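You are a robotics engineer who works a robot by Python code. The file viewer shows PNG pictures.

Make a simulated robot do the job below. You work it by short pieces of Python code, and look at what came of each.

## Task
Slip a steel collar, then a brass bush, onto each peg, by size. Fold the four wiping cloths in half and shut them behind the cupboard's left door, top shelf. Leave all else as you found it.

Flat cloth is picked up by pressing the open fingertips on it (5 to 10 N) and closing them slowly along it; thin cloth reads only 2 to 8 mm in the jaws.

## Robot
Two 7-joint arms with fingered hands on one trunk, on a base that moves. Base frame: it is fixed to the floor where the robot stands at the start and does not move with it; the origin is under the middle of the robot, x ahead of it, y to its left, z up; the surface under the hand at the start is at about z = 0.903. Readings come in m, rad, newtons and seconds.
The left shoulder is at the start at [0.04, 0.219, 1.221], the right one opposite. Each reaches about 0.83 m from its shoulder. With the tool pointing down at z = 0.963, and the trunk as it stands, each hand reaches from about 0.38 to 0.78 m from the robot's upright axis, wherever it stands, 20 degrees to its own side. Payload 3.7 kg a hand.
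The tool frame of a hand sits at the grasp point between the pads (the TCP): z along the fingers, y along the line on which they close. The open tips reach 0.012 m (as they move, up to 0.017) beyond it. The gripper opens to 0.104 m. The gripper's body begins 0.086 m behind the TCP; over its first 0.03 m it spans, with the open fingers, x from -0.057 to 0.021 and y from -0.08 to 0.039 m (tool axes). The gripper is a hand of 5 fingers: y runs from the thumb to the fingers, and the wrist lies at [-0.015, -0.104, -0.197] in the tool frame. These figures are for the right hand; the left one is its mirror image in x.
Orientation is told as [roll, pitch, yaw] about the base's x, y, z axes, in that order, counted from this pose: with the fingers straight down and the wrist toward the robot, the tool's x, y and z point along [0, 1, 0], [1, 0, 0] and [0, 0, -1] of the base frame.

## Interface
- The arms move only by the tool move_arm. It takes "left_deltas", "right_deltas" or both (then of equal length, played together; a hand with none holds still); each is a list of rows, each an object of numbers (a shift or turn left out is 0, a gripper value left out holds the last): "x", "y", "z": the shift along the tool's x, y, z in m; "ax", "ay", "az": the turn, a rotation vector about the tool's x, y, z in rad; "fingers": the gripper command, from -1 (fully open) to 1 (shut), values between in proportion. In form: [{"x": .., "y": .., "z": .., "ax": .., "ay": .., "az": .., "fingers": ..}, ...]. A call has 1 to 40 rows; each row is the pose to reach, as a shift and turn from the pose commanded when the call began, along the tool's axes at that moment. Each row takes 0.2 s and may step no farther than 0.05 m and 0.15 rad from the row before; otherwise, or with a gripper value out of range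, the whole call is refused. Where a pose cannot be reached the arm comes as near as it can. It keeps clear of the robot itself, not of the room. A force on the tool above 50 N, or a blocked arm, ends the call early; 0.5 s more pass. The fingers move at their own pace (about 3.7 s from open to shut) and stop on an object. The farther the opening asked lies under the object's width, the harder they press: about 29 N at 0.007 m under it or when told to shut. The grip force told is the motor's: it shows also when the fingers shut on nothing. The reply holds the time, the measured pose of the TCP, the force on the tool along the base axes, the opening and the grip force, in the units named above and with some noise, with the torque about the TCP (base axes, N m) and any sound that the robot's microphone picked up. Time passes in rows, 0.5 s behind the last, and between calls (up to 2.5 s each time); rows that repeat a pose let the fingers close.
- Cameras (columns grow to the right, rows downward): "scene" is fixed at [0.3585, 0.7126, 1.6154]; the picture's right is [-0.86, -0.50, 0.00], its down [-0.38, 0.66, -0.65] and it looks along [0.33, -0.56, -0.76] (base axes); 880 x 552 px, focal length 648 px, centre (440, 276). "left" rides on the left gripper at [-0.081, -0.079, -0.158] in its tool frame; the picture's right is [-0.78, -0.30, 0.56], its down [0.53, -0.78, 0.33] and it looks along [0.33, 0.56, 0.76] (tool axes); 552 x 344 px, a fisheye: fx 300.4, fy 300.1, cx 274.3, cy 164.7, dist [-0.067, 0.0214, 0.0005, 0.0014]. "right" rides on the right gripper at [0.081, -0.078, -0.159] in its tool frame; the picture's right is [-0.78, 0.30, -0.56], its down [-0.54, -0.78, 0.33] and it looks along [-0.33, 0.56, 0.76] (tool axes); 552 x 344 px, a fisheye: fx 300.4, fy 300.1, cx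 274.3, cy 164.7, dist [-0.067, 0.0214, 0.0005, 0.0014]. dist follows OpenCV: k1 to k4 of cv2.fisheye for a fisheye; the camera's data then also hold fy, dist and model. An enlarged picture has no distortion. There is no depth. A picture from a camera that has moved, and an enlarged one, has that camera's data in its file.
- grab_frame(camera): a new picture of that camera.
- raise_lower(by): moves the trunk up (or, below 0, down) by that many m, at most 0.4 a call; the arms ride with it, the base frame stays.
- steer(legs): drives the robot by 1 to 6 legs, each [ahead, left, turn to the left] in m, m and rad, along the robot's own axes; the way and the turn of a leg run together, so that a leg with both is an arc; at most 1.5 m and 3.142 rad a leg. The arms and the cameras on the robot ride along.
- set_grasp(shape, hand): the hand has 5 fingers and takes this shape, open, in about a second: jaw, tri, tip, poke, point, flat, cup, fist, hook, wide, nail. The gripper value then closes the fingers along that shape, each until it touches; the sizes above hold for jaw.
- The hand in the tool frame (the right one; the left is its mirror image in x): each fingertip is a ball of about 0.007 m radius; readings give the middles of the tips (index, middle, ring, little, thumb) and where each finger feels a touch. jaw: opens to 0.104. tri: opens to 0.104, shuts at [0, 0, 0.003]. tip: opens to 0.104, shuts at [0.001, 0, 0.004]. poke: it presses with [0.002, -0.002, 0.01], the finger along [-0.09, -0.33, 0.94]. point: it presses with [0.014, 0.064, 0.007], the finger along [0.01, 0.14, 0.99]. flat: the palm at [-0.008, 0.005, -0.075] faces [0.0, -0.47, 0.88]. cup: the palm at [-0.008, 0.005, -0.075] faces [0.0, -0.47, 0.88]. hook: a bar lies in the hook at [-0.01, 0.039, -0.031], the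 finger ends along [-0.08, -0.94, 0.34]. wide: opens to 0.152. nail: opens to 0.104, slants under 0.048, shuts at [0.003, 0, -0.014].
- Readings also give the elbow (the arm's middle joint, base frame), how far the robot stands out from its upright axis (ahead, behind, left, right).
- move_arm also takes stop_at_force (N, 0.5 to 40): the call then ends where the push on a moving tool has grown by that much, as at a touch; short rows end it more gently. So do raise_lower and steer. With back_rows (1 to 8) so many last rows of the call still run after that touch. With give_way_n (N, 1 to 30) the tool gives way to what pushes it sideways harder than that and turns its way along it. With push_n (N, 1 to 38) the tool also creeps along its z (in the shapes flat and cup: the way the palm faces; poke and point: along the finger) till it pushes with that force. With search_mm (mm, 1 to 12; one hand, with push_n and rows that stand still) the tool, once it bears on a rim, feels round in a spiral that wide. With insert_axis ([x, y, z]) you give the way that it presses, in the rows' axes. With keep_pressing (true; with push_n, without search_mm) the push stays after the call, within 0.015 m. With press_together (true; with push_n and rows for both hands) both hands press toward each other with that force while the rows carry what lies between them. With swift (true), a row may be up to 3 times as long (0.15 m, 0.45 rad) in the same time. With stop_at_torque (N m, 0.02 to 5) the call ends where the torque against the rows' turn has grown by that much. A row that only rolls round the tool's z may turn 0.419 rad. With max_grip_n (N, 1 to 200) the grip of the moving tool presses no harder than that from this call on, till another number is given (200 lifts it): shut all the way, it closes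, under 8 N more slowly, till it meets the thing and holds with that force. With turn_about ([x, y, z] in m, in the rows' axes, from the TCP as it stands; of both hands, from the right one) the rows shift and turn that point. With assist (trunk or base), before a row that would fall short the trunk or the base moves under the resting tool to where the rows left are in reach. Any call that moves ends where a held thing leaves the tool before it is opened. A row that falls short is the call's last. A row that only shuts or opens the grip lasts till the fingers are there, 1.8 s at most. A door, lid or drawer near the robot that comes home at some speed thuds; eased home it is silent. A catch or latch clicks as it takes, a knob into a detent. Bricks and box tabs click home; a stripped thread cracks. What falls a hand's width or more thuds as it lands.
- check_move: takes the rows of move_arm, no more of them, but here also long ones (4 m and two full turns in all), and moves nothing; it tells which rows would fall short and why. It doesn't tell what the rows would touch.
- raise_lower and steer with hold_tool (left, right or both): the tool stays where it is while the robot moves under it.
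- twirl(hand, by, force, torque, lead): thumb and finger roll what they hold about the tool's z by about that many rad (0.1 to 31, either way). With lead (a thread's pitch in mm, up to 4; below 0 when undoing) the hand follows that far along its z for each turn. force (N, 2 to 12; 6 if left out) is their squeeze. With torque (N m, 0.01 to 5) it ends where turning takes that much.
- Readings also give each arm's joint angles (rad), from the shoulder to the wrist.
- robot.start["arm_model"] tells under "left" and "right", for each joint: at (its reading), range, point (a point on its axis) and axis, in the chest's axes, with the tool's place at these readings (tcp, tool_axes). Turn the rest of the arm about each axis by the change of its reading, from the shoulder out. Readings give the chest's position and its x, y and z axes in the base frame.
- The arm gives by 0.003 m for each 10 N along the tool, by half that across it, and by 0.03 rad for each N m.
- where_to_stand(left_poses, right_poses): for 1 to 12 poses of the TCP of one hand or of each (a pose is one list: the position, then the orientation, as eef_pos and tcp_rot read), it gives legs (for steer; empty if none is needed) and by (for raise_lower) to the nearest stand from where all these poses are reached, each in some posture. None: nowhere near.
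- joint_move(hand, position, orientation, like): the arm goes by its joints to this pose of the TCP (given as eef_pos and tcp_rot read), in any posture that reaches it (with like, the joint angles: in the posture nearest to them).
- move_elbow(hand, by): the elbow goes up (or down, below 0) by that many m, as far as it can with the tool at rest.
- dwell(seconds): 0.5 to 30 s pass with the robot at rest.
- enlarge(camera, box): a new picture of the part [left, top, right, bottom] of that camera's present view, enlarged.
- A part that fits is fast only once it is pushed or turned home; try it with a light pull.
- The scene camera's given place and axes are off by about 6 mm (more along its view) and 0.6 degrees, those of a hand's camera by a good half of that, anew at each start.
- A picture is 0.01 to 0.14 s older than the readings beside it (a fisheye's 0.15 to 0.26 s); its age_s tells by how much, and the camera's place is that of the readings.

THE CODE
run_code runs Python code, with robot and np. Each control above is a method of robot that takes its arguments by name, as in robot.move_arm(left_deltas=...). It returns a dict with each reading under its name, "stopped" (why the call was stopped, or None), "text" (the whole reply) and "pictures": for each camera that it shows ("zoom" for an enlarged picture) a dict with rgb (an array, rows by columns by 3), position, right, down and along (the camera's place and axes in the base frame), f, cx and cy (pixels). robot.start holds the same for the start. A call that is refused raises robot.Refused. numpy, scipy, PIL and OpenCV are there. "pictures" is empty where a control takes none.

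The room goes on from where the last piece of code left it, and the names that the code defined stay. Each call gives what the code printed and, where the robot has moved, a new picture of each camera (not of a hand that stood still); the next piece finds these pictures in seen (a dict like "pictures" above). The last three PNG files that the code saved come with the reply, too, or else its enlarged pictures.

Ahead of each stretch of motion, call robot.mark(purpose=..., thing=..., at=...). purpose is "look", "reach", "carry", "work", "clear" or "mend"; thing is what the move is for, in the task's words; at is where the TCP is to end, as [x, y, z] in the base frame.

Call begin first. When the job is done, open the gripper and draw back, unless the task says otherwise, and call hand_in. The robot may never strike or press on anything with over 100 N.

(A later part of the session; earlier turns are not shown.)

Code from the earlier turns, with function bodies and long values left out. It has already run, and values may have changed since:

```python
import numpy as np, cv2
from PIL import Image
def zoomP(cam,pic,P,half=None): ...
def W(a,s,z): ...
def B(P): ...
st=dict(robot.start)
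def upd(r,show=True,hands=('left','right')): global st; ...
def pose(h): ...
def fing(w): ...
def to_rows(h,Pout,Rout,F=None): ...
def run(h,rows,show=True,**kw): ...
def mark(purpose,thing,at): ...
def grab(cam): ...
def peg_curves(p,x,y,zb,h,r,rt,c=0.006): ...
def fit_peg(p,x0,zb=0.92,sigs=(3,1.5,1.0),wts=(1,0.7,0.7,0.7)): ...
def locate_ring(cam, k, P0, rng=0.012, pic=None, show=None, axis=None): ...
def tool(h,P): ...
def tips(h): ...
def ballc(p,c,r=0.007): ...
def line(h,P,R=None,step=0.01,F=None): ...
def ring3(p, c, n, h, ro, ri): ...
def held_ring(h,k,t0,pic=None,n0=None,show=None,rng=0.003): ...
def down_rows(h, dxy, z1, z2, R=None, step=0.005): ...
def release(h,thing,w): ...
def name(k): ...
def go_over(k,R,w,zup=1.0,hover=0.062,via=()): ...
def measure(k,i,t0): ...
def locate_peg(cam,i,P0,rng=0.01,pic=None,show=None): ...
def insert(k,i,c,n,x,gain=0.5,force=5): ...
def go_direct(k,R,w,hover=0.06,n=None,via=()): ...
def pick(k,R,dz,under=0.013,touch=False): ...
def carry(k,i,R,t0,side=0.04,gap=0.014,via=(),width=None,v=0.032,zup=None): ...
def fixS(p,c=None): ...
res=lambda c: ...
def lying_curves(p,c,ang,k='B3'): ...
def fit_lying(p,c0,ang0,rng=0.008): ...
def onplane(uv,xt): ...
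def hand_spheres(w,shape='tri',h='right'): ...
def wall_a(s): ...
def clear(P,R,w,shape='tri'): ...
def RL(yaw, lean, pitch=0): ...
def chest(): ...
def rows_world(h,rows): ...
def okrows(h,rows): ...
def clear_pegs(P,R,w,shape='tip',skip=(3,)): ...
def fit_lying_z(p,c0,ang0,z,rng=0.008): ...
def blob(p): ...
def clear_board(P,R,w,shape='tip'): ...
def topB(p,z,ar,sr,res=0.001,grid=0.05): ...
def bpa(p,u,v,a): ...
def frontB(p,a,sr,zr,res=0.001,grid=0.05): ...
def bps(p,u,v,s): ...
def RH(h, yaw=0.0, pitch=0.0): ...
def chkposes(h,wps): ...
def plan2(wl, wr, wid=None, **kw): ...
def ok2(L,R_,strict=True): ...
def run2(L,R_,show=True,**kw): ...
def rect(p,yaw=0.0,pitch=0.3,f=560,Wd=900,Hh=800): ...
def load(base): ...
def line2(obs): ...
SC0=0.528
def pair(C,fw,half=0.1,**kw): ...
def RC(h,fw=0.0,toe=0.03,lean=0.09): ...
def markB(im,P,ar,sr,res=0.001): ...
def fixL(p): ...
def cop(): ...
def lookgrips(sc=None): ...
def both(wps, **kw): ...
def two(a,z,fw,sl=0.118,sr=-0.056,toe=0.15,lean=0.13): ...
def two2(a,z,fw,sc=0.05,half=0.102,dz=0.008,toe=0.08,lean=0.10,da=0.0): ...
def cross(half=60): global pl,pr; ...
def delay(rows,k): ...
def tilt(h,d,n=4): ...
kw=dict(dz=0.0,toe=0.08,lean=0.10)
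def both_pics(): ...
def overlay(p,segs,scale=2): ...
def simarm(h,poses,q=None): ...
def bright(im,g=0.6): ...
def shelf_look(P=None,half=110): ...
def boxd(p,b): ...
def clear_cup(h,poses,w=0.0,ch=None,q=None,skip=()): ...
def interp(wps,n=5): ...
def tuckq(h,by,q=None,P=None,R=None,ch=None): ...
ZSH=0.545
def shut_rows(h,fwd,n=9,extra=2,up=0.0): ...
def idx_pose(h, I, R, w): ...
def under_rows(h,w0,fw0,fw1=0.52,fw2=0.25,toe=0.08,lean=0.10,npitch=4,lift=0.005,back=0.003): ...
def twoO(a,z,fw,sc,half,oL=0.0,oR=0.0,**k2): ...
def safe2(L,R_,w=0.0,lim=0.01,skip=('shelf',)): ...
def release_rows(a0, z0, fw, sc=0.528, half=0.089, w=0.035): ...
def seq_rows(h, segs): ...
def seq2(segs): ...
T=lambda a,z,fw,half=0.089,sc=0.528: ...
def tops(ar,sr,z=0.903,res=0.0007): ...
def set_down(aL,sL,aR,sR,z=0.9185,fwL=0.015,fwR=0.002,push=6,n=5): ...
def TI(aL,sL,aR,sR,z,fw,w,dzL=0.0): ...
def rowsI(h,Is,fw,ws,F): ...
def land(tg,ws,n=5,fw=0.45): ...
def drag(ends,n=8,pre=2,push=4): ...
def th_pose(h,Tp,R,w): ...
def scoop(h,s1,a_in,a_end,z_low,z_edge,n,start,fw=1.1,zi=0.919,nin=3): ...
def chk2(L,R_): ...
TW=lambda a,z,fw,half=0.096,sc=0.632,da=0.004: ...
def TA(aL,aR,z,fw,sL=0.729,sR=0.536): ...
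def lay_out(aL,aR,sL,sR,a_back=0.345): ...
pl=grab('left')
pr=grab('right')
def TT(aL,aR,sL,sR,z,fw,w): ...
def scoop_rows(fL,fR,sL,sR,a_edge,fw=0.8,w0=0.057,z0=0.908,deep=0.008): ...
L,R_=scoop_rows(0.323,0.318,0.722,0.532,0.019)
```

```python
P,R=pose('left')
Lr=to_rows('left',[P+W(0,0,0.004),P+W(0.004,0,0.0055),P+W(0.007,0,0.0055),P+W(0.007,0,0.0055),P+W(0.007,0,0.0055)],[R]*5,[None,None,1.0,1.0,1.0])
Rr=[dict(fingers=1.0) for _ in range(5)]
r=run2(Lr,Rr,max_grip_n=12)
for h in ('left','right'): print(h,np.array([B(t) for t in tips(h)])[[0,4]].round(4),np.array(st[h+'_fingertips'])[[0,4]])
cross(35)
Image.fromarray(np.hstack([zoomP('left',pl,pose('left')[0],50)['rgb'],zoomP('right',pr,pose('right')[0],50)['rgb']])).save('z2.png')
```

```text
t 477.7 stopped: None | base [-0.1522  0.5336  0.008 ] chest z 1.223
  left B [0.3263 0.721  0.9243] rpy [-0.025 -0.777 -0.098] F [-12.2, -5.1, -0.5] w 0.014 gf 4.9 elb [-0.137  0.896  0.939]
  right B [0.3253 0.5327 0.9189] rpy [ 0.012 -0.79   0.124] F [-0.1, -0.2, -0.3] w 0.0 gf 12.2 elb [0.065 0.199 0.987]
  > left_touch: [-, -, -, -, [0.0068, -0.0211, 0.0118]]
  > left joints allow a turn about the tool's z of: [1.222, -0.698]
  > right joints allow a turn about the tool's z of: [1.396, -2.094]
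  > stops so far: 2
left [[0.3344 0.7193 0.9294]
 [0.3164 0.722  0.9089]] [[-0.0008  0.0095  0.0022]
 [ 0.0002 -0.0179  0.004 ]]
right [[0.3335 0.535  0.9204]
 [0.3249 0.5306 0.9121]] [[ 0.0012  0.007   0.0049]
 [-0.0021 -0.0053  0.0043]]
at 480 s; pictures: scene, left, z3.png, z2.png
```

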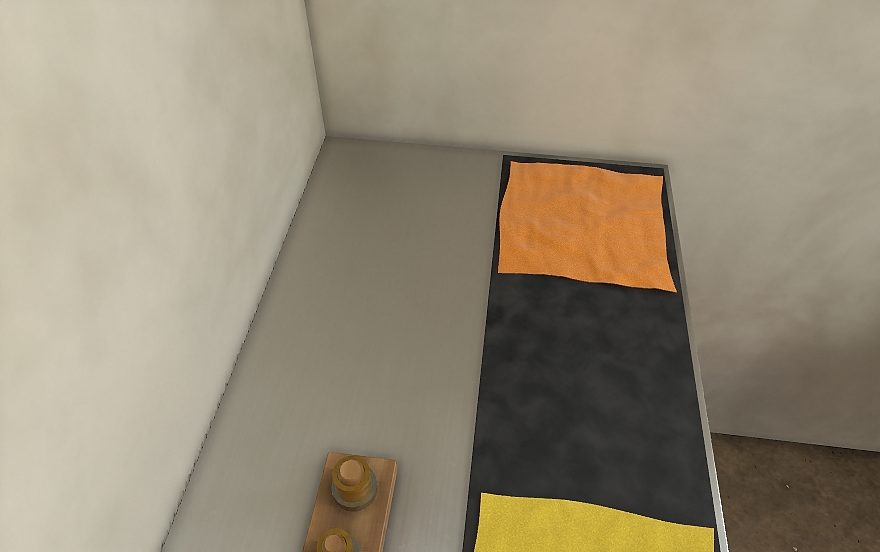

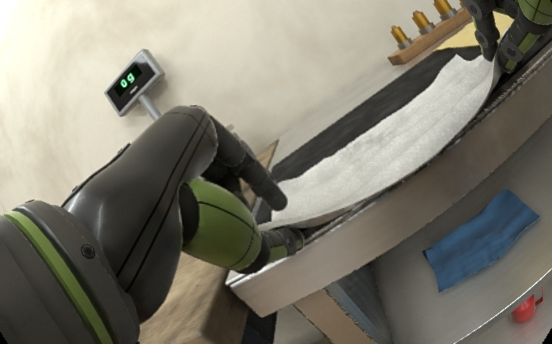

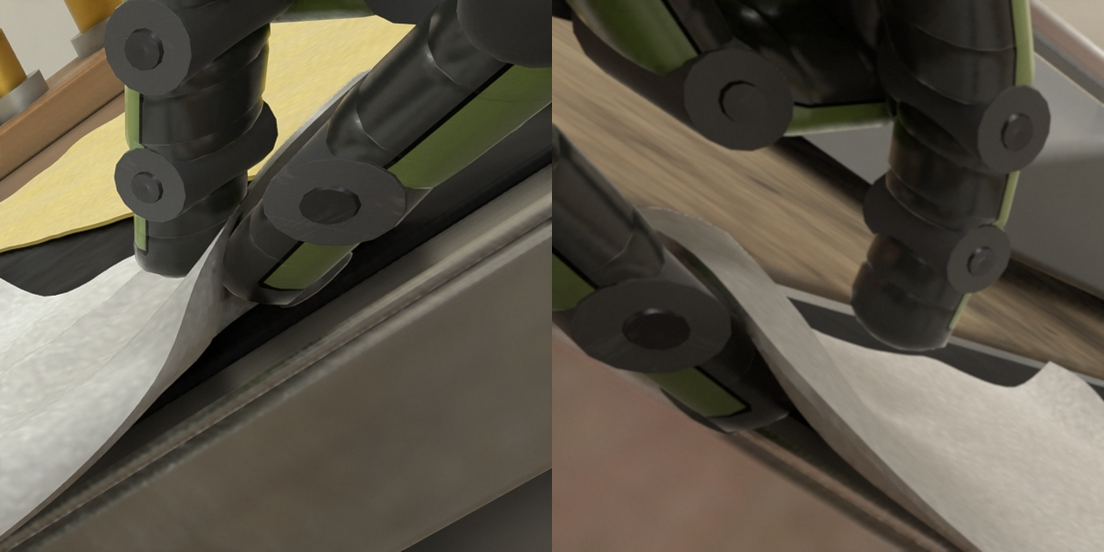

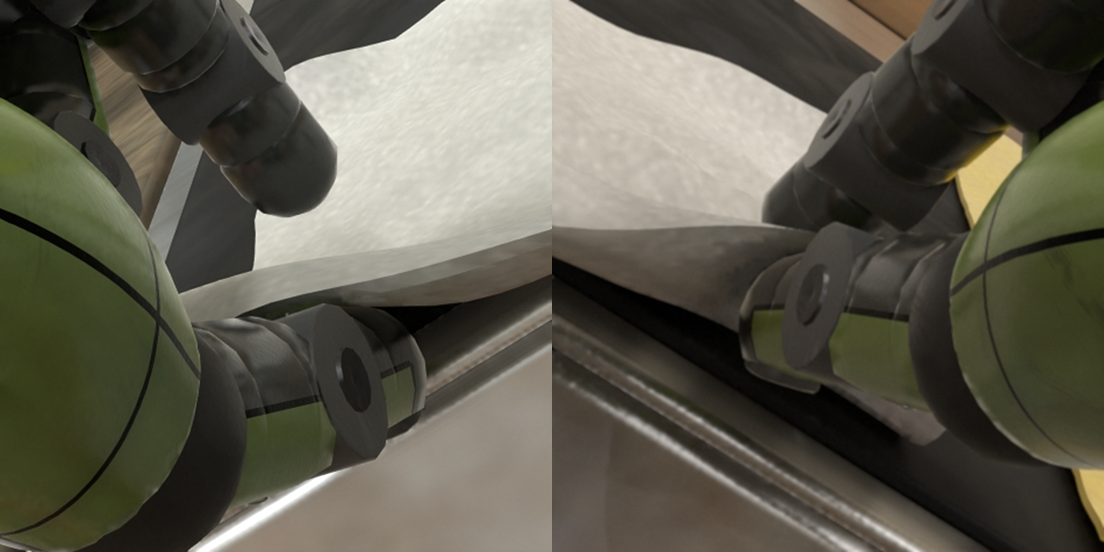

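```python
P,R=pose('left')
ds=[(-0.005,0.002),(-0.006,0.005),(-0.003,0.005),(0.0,0.005),(0.002,0.004),(0.003,0.002),(0.003,0.0),(0.003,-0.002),(0.003,-0.002),(0.003,-0.002)]
Lr=to_rows('left',[P+W(a,0,z) for a,z in ds],[R]*len(ds),[fing(0.02)]*4+[1.0]*6)
mark('mend','white wiping cloth',P)
r=run('left',Lr,max_grip_n=12)
for h in ('left','right'): print(h,np.array([B(t) for t in tips(h)])[[0,4]].round(4),np.array(st[h+'_fingertips'])[[0,4]])
cross(35)
Image.fromarray(np.hstack([zoomP('left',pl,pose('left')[0],50)['rgb'],zoomP('right',pr,pose('right')[0],50)['rgb']])).save('z2.png')
```

```text
t 482.9 stopped: None | base [-0.1521  0.5336  0.008 ] chest z 1.223
  left B [0.3356 0.7211 0.9233] rpy [-0.019 -0.791 -0.104] F [0.6, -0.8, 2.5] w 0.0 gf 12.1 elb [-0.133  0.892  0.937]
  > left_touch: [-, -, -, -, [-0.0027, -0.013, 0.0131]]
  > left joints allow a turn about the tool's z of: [1.745, -0.698]
  > stops so far: 2
left [[0.3433 0.7191 0.924 ]
 [0.3332 0.7216 0.9149]] [[-0.0011  0.006   0.0051]
 [ 0.0003 -0.0077  0.0041]]
right [[0.3354 0.5346 0.9198]
 [0.3268 0.5302 0.9115]] [[ 0.0012  0.007   0.0049]
 [-0.0021 -0.0053  0.0043]]
at 483 s; pictures: scene, left, z3.png, z2.png
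```

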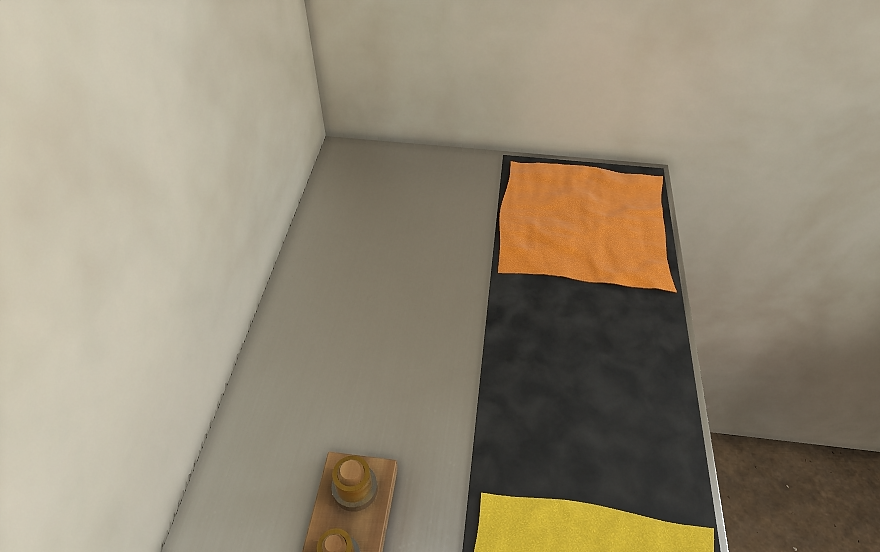

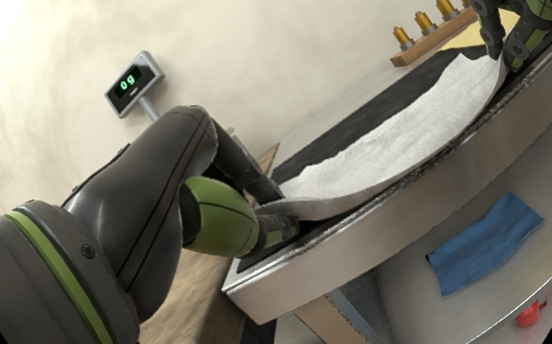

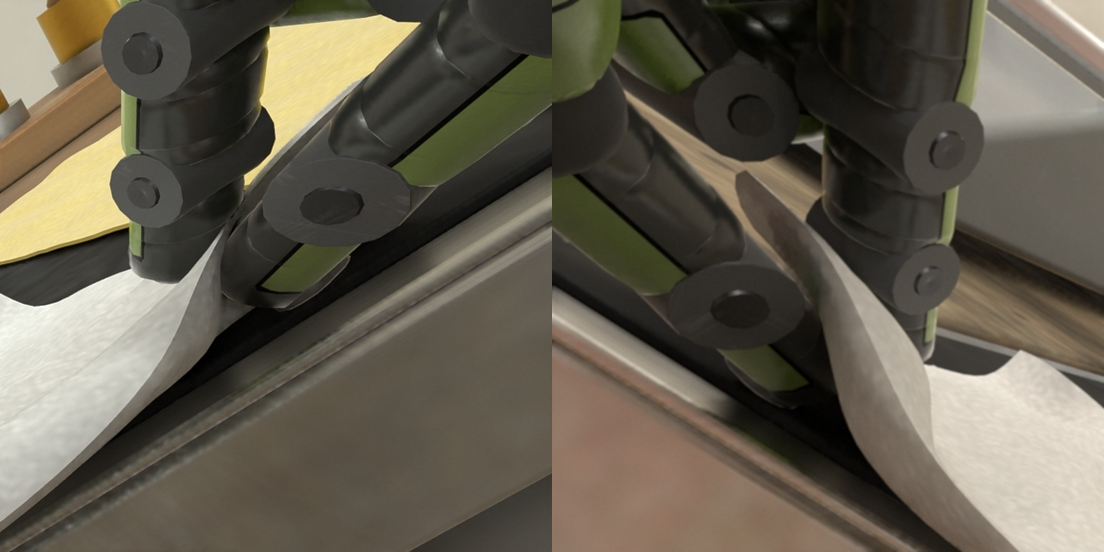

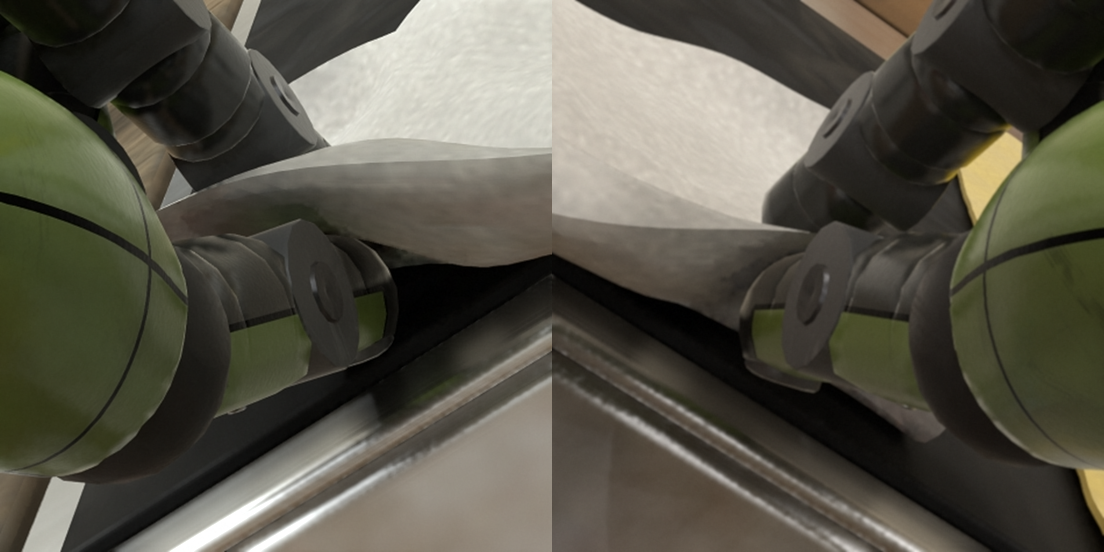

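```python
TC=lambda a,z,fw,sc,half=0.092,da=0.003: two2(a,z,fw,sc=sc,half=half,da=da,**kw)
wp=[TC(0.315,0.965,0.7,0.625),TC(0.275,0.985,0.6,0.61),TC(0.254,0.945,0.5,0.58)]
L,R_=seq2([(wp,dict(v=0.02,acc=0.006,blend=0.03),None)]);print(len(L),chk2(L,R_));ok2(L,R_)
mark('carry','white wiping cloth',wp[-1][1][0])
r=run2(L,R_)
for h in ('left','right'): print(h,np.array(st[h+'_fingertips'])[[0,4]],st[h+'_joint angles'])
cross(45);both_pics()
```

```text
11 ['every row is in reach']
t 486.3 stopped: None | base [-0.1521  0.5336  0.008 ] chest z 1.2229
  left B [0.2567 0.6729 0.9447] rpy [-0.054 -0.498 -0.082] F [0.4, -0.4, -0.5] w 0.0 gf 12.5 elb [-0.115  0.899  0.94 ]
  right B [0.2495 0.488  0.9455] rpy [ 0.052 -0.498  0.107] F [0.1, 0.0, -0.5] w 0.0 gf 12.0 elb [0.048 0.159 0.999]
  > left joints allow a turn about the tool's z of: [5.411, -0.873]
  > right joints allow a turn about the tool's z of: [1.222, -5.411]
  > stops so far: 2
left [[-0.0011  0.006   0.0051]
 [ 0.     -0.0082  0.0041]] [-0.059, 0.499, -0.496, 2.443, -0.216, -1.145, 0.7]
right [[ 0.0012  0.007   0.0049]
 [-0.0021 -0.0053  0.0043]] [0.599, 0.586, -1.311, 2.368, -0.354, -1.539, 1.288]
at 488 s; pictures: scene, right, left, z3.png, z1.png
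```

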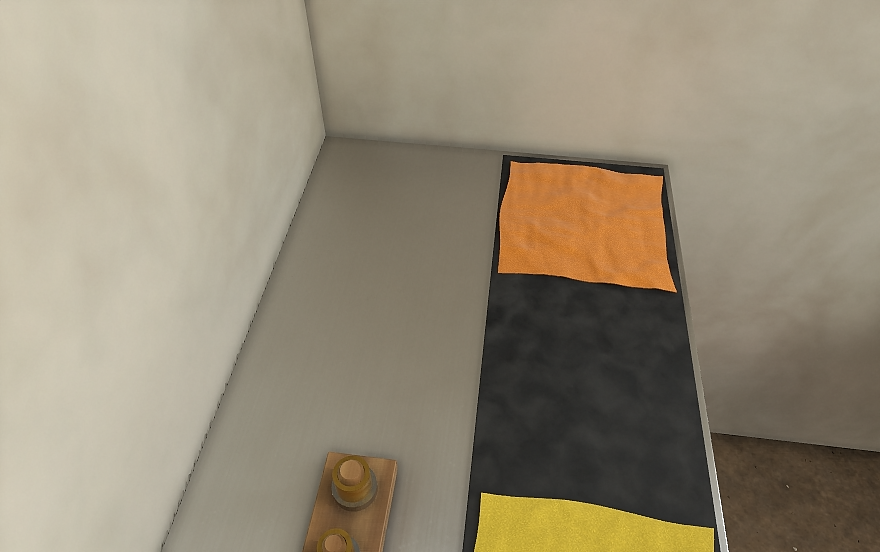

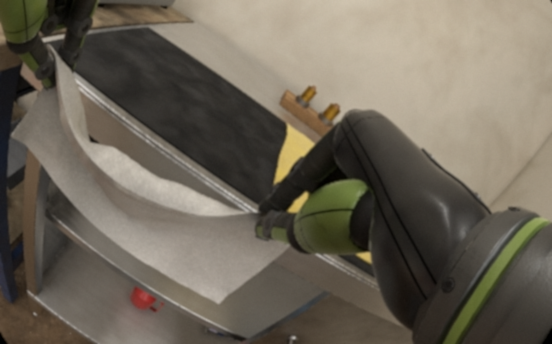

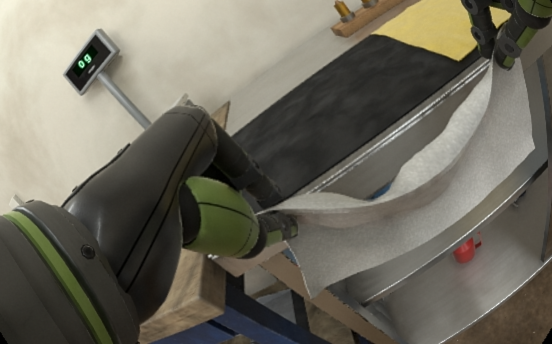

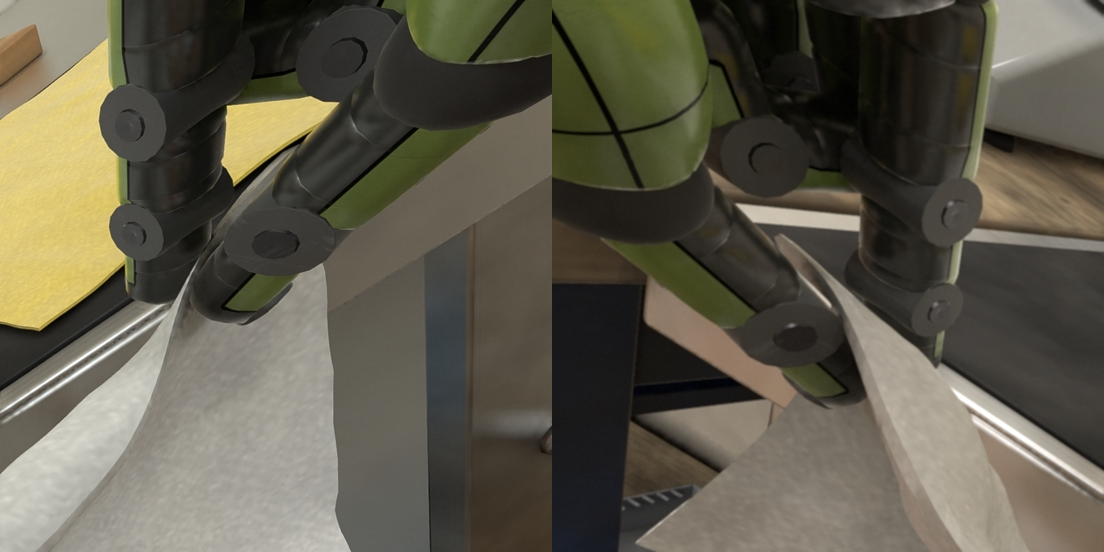

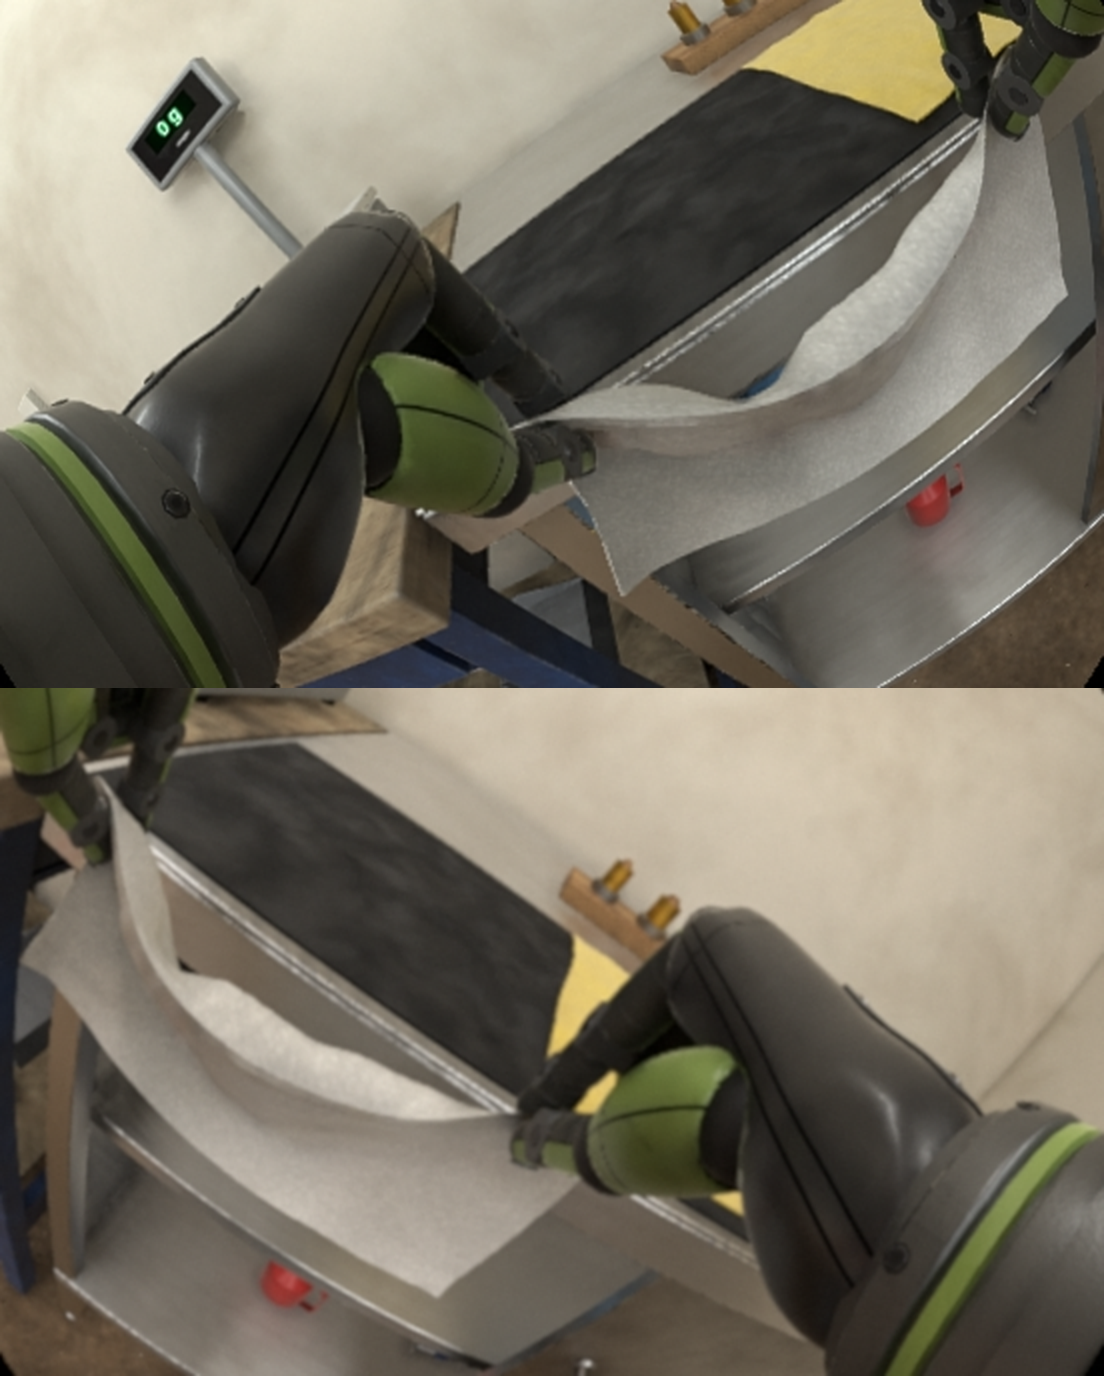

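```python
mark('carry','white wiping cloth',W(0.25,0.488,0.605))
r=upd(robot.raise_lower(by=-0.34))
def entry(a_end,z_end,half,oL=0.0,oR=0.0,z_in=0.597,fw_end=0.33):
    path=[(0.295,0.594,0.3),(0.44,z_in-0.003,0.3),(a_end-0.03,z_in,fw_end),(a_end,z_end,fw_end)]
    return [twoO(a,z,fw,0.528,half,oL,oR) for a,z,fw in path]
wp=entry(0.592,0.575,0.096)
L,R_=seq2([(wp,dict(v=0.022,acc=0.006,blend=0.025),None)]);print(len(L),chk2(L,R_))
for h,rows,bys in (('left',L,(0,-0.02,-0.035)),('right',R_,(0,-0.06,-0.085,-0.1))):
    for by in bys:
        q,el=tuckq(h,by) if by else (None,None)
        e,q,b=clear_cup(h,rows_world(h,rows),0.0,None,q,skip=('shelf',));print(h,by,el,e,q.round(2),{k_:float(v_[0]) for k_,v_ in b.items()})
cross(45);both_pics()
```

```text
t 492.6 stopped: None | base [-0.1521  0.5336  0.008 ] chest z 0.8827
  left B [0.2562 0.6729 0.6056] rpy [-0.054 -0.499 -0.082] F [0.1, -0.6, -0.3] w 0.0 gf 12.2 elb [-0.114  0.898  0.6  ]
  right B [0.2483 0.4882 0.6068] rpy [ 0.052 -0.499  0.108] F [0.0, -0.1, -0.6] w 0.0 gf 11.7 elb [0.05  0.159 0.66 ]
  > stops so far: 2
21 ['every row is in reach']
left 0 None 0.0002 [ 0.96  0.03 -0.52  0.79  0.2  -0.71  0.38] {'rail': 0.03, 'ljamb': 0.012, 'wood': 0.024}
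left -0.02 [-0.1436  0.8459  0.5808] 0.0002 [ 0.93 -0.03 -0.35  0.79  0.11 -0.72  0.27] {'rail': 0.03, 'ljamb': 0.017, 'wood': 0.037}
left -0.035 [-0.1691  0.765   0.5703] 0.0002 [ 0.91 -0.13 -0.11  0.79 -0.01 -0.73  0.11] {'rail': 0.03, 'ljamb': 0.025}
right 0 None 0.0001 [ 1.13  0.24 -1.14  0.83  0.53 -0.62  0.72] {'rail': 0.03, 'door': -0.006, 'handle': 0.03}
right -0.06 [-0.0303  0.1979  0.5999] 0.0001 [ 1.    0.15 -0.75  0.83  0.36 -0.69  0.47] {'rail': 0.03, 'door': 0.003, 'handle': 0.028}
right -0.085 [-0.084   0.2439  0.5748] 0.0002 [ 0.94  0.08 -0.52  0.83  0.26 -0.72  0.33] {'rail': 0.03, 'door': 0.01, 'handle': 0.035}
right -0.1 [-0.1317  0.3008  0.566 ] 0.0002 [ 0.91 -0.01 -0.3   0.83  0.15 -0.74  0.18] {'rail': 0.03, 'door': 0.017, 'handle': 0.044}
at 493 s; pictures: scene, right, left, z3.png, z1.png
```

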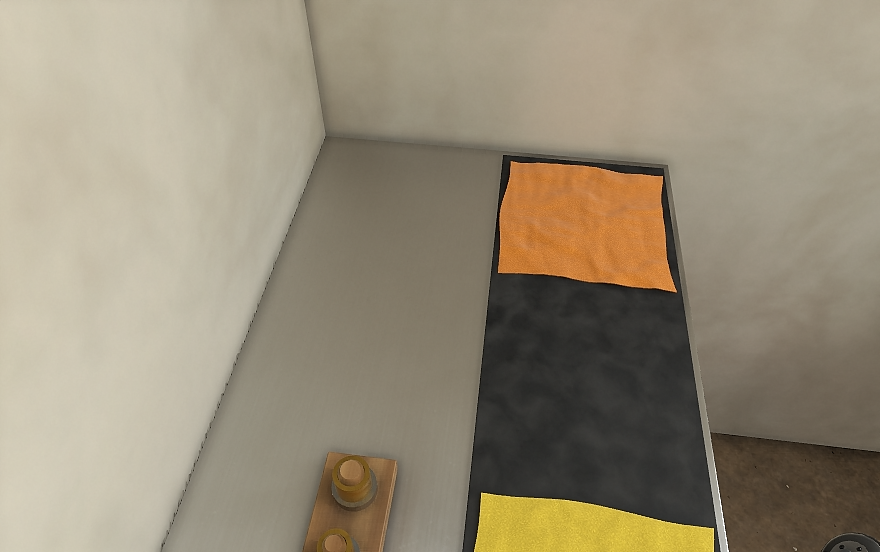

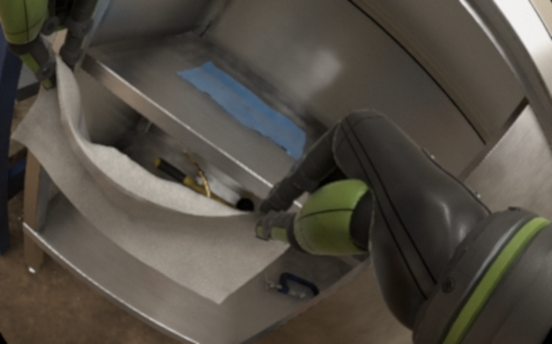

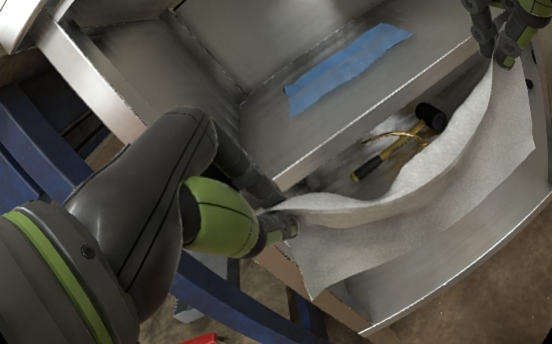

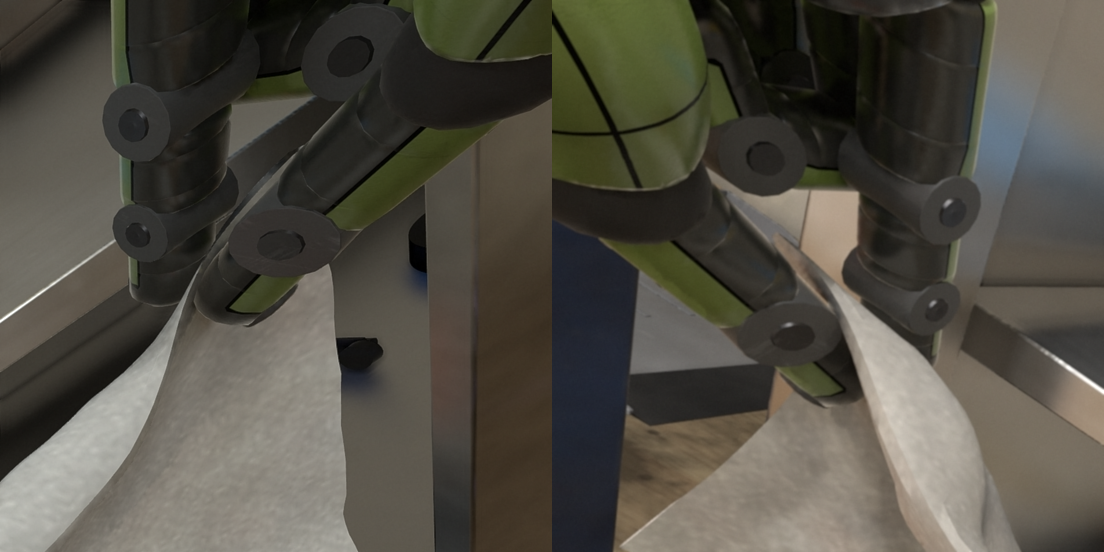

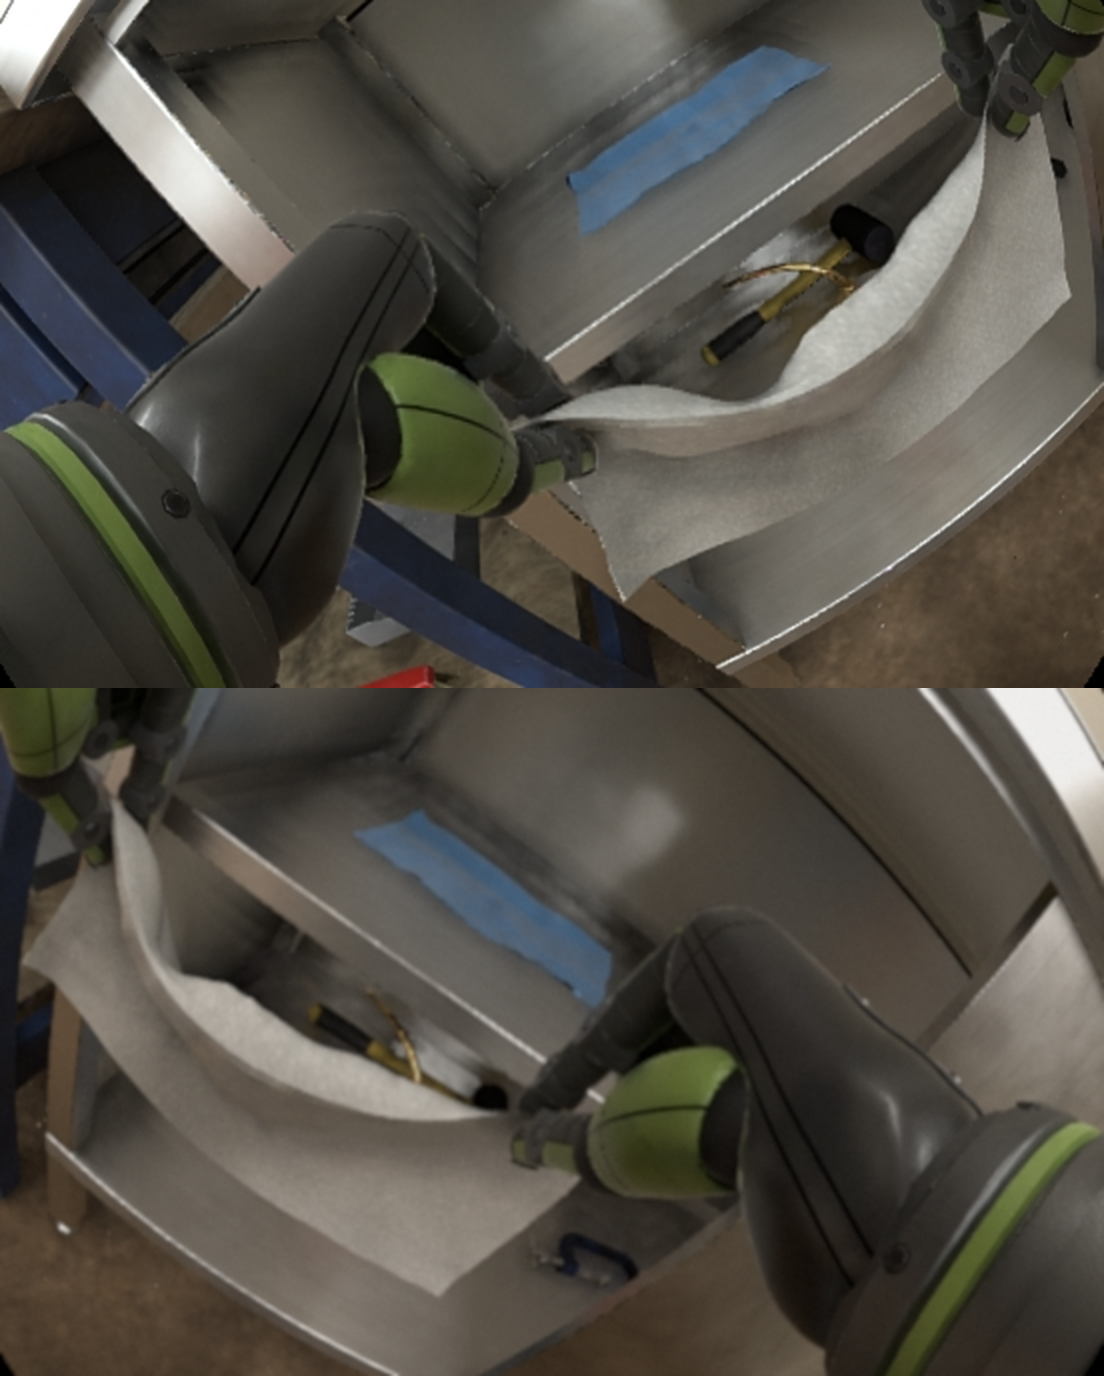

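```python
r=upd(robot.move_elbow(hand='right',by=-0.093),False)
r=upd(robot.move_elbow(hand='left',by=-0.018))
def entry(a_end,z_end,half,oL=0.0,oR=0.0,fw_end=0.3,z_hi=0.612):
    path=[(0.30,0.594,0.3),(0.44,0.594,0.3),(a_end-0.037,z_hi,fw_end),(a_end,z_end,fw_end)]
    return [twoO(a,z,fw,0.528,half,oL,oR) for a,z,fw in path]
wp=entry(0.592,0.577,0.098)
L,R_=seq2([(wp,dict(v=0.022,acc=0.006,blend=0.025),None)]);print(len(L),ok2(L,R_));safe2(L,R_,0,0.008)
mark('carry','white wiping cloth',wp[-1][1][0])
r=run2(L,R_)
cross(60);both_pics()
```

```text
t 495.9 stopped: None | base [-0.1521  0.5336  0.008 ] chest z 0.8827
  left B [0.2553 0.6727 0.6052] rpy [-0.052 -0.499 -0.081] F [0.3, -0.7, -0.6] w 0.0 gf 12.0 elb [-0.137  0.86   0.584]
  right B [0.2476 0.4879 0.6069] rpy [ 0.059 -0.502  0.102] F [0.3, 0.0, -0.5] w 0.0 gf 11.6 elb [-0.094  0.253  0.573]
  > stops so far: 2
22 every row is in reach
left 0.0002 {'top': 0.039, 'rail': 0.014, 'ljamb': 0.014, 'wood': 0.032}
right 0.0002 {'top': 0.039, 'rail': 0.014, 'door': 0.01, 'handle': 0.038}
t 500.9 stopped: None | base [-0.1521  0.5336  0.008 ] chest z 0.8828
  left B [0.5931 0.6258 0.5745] rpy [-0.077 -0.295 -0.074] F [0.2, -0.6, -0.3] w 0.0 gf 12.0 elb [0.16  0.764 0.724]
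  right B [0.5937 0.4298 0.5743] rpy [ 0.073 -0.295  0.093] F [0.0, -0.1, -0.4] w 0.0 gf 11.6 elb [0.16  0.295 0.72 ]
  > left joints allow a turn about the tool's z of: [0.524, -0.873]
  > right joints allow a turn about the tool's z of: [0.873, -0.524]
  > stops so far: 2
at 501 s; pictures: scene, right, left, z3.png, z1.png
```

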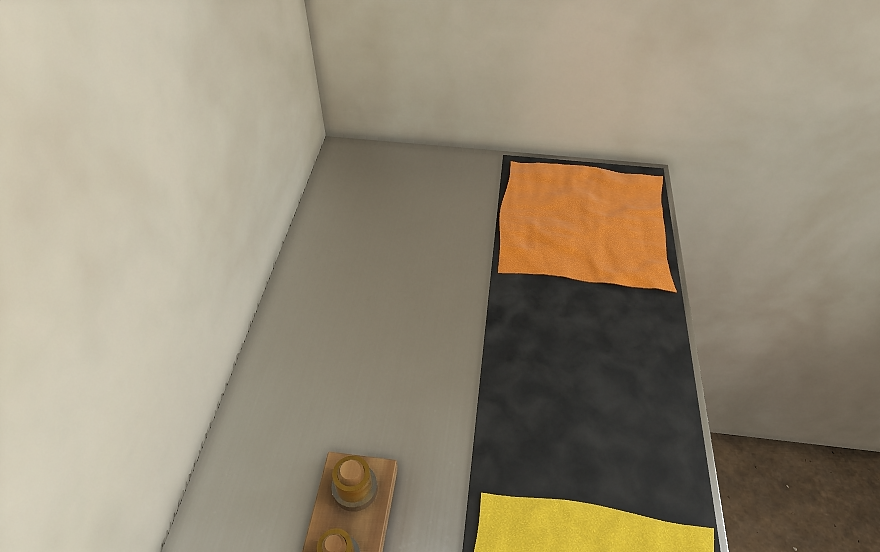

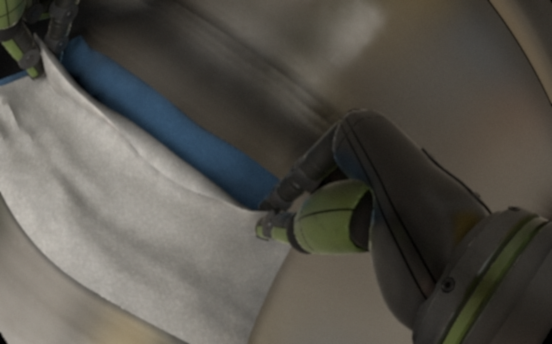

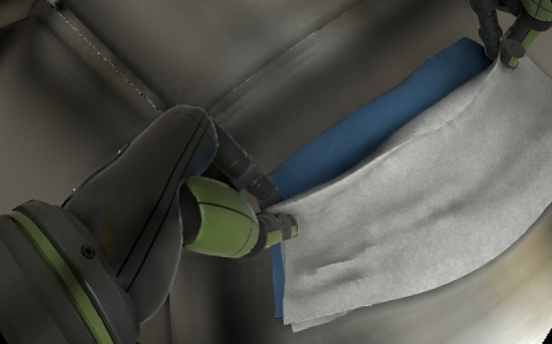

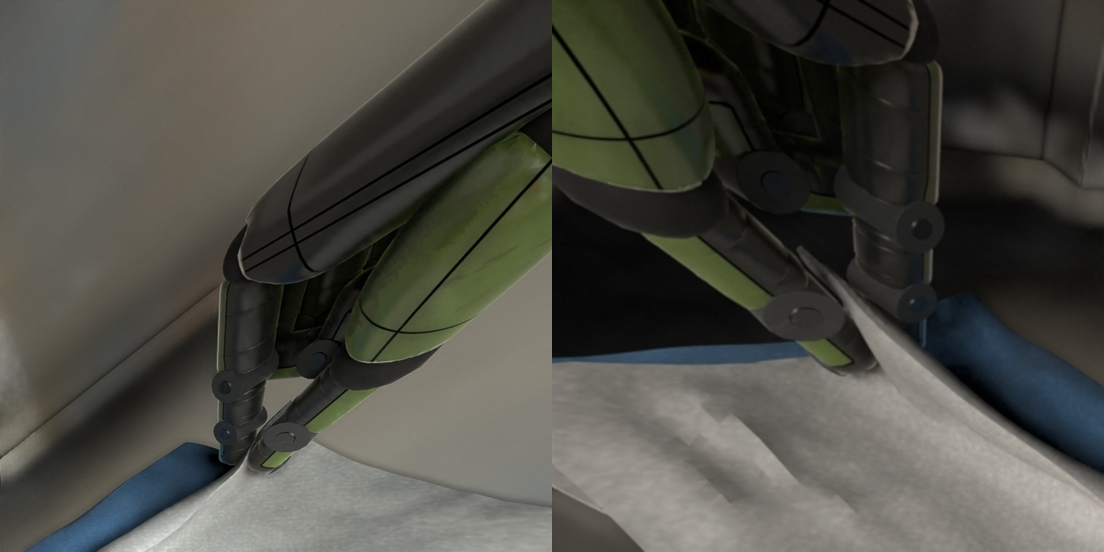

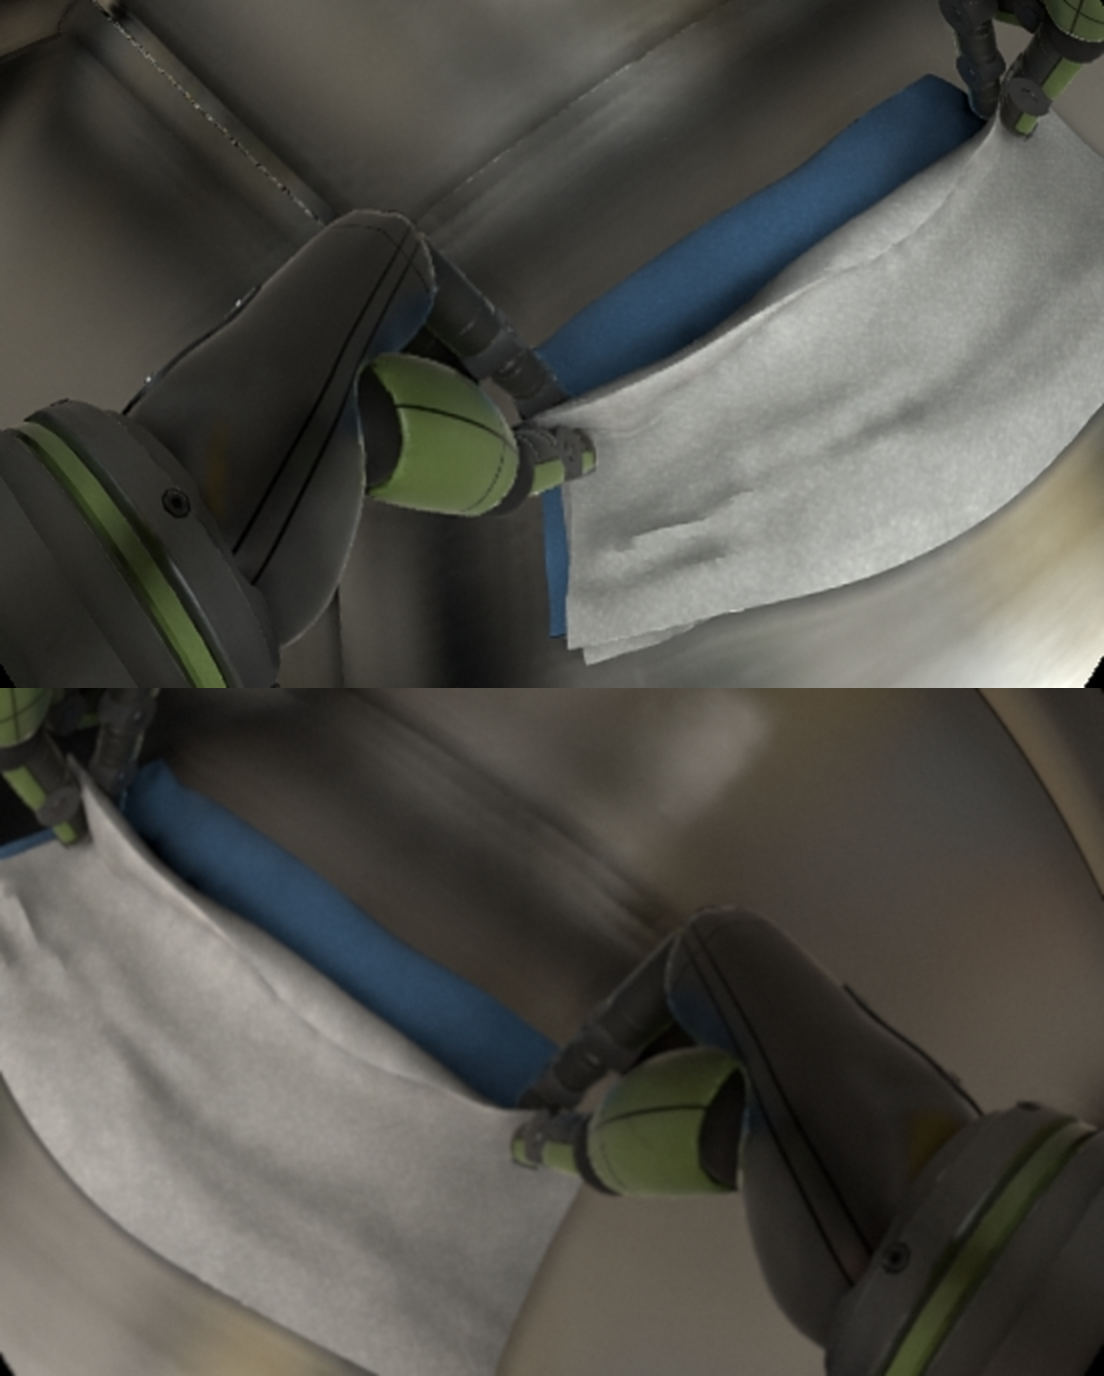

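```python
def let_go(a1,z1,half,w=0.035):
    L,R_=seq2([([T(a1,z1,0.45,half)],dict(n=7),w),([T(a1-0.005,z1+0.043,0.55,0.092),T(0.5*(a1+0.42),0.65,0.62,0.092),T(0.40,0.67,0.55,0.095)],dict(v=0.03,acc=0.008,blend=0.03),w)])
    return [dict(fingers=fing(w))]+L,[dict(fingers=fing(w))]+R_
L,R_=let_go(0.623,0.584,0.096)
print(len(L),ok2(L,R_));safe2(L,R_,0.035,0.004)
mark('clear','white wiping cloth',W(0.40,0.433,0.67))
r=run2(L,R_)
pl=grab('left');pr=grab('right');both_pics();shelf_look(W(0.56,SC0,ZSH))
```

```text
21 every row is in reach
left 0.0002 {'rail': 0.032, 'ljamb': 0.006, 'wood': 0.021}
right 0.0002 {'top': 0.049, 'rail': 0.031, 'door': 0.008, 'handle': 0.033}
t 506.1 stopped: None | base [-0.1521  0.5336  0.008 ] chest z 0.8828
  left B [0.4004 0.6231 0.6703] rpy [-0.049 -0.552 -0.081] F [0.3, -0.4, -0.2] w 0.039 gf 0.0 elb [0.044 0.843 0.622]
  right B [0.3989 0.4325 0.6702] rpy [ 0.049 -0.546  0.106] F [0.1, 0.0, -0.5] w 0.0339 gf 0.0 elb [0.035 0.224 0.617]
  > left joints allow a turn about the tool's z of: [4.363, -1.047]
  > right joints allow a turn about the tool's z of: [0.873, -4.363]
  > stops so far: 2
at 506 s; pictures: scene, right, left, z1.png, z2.png, z3.png
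```

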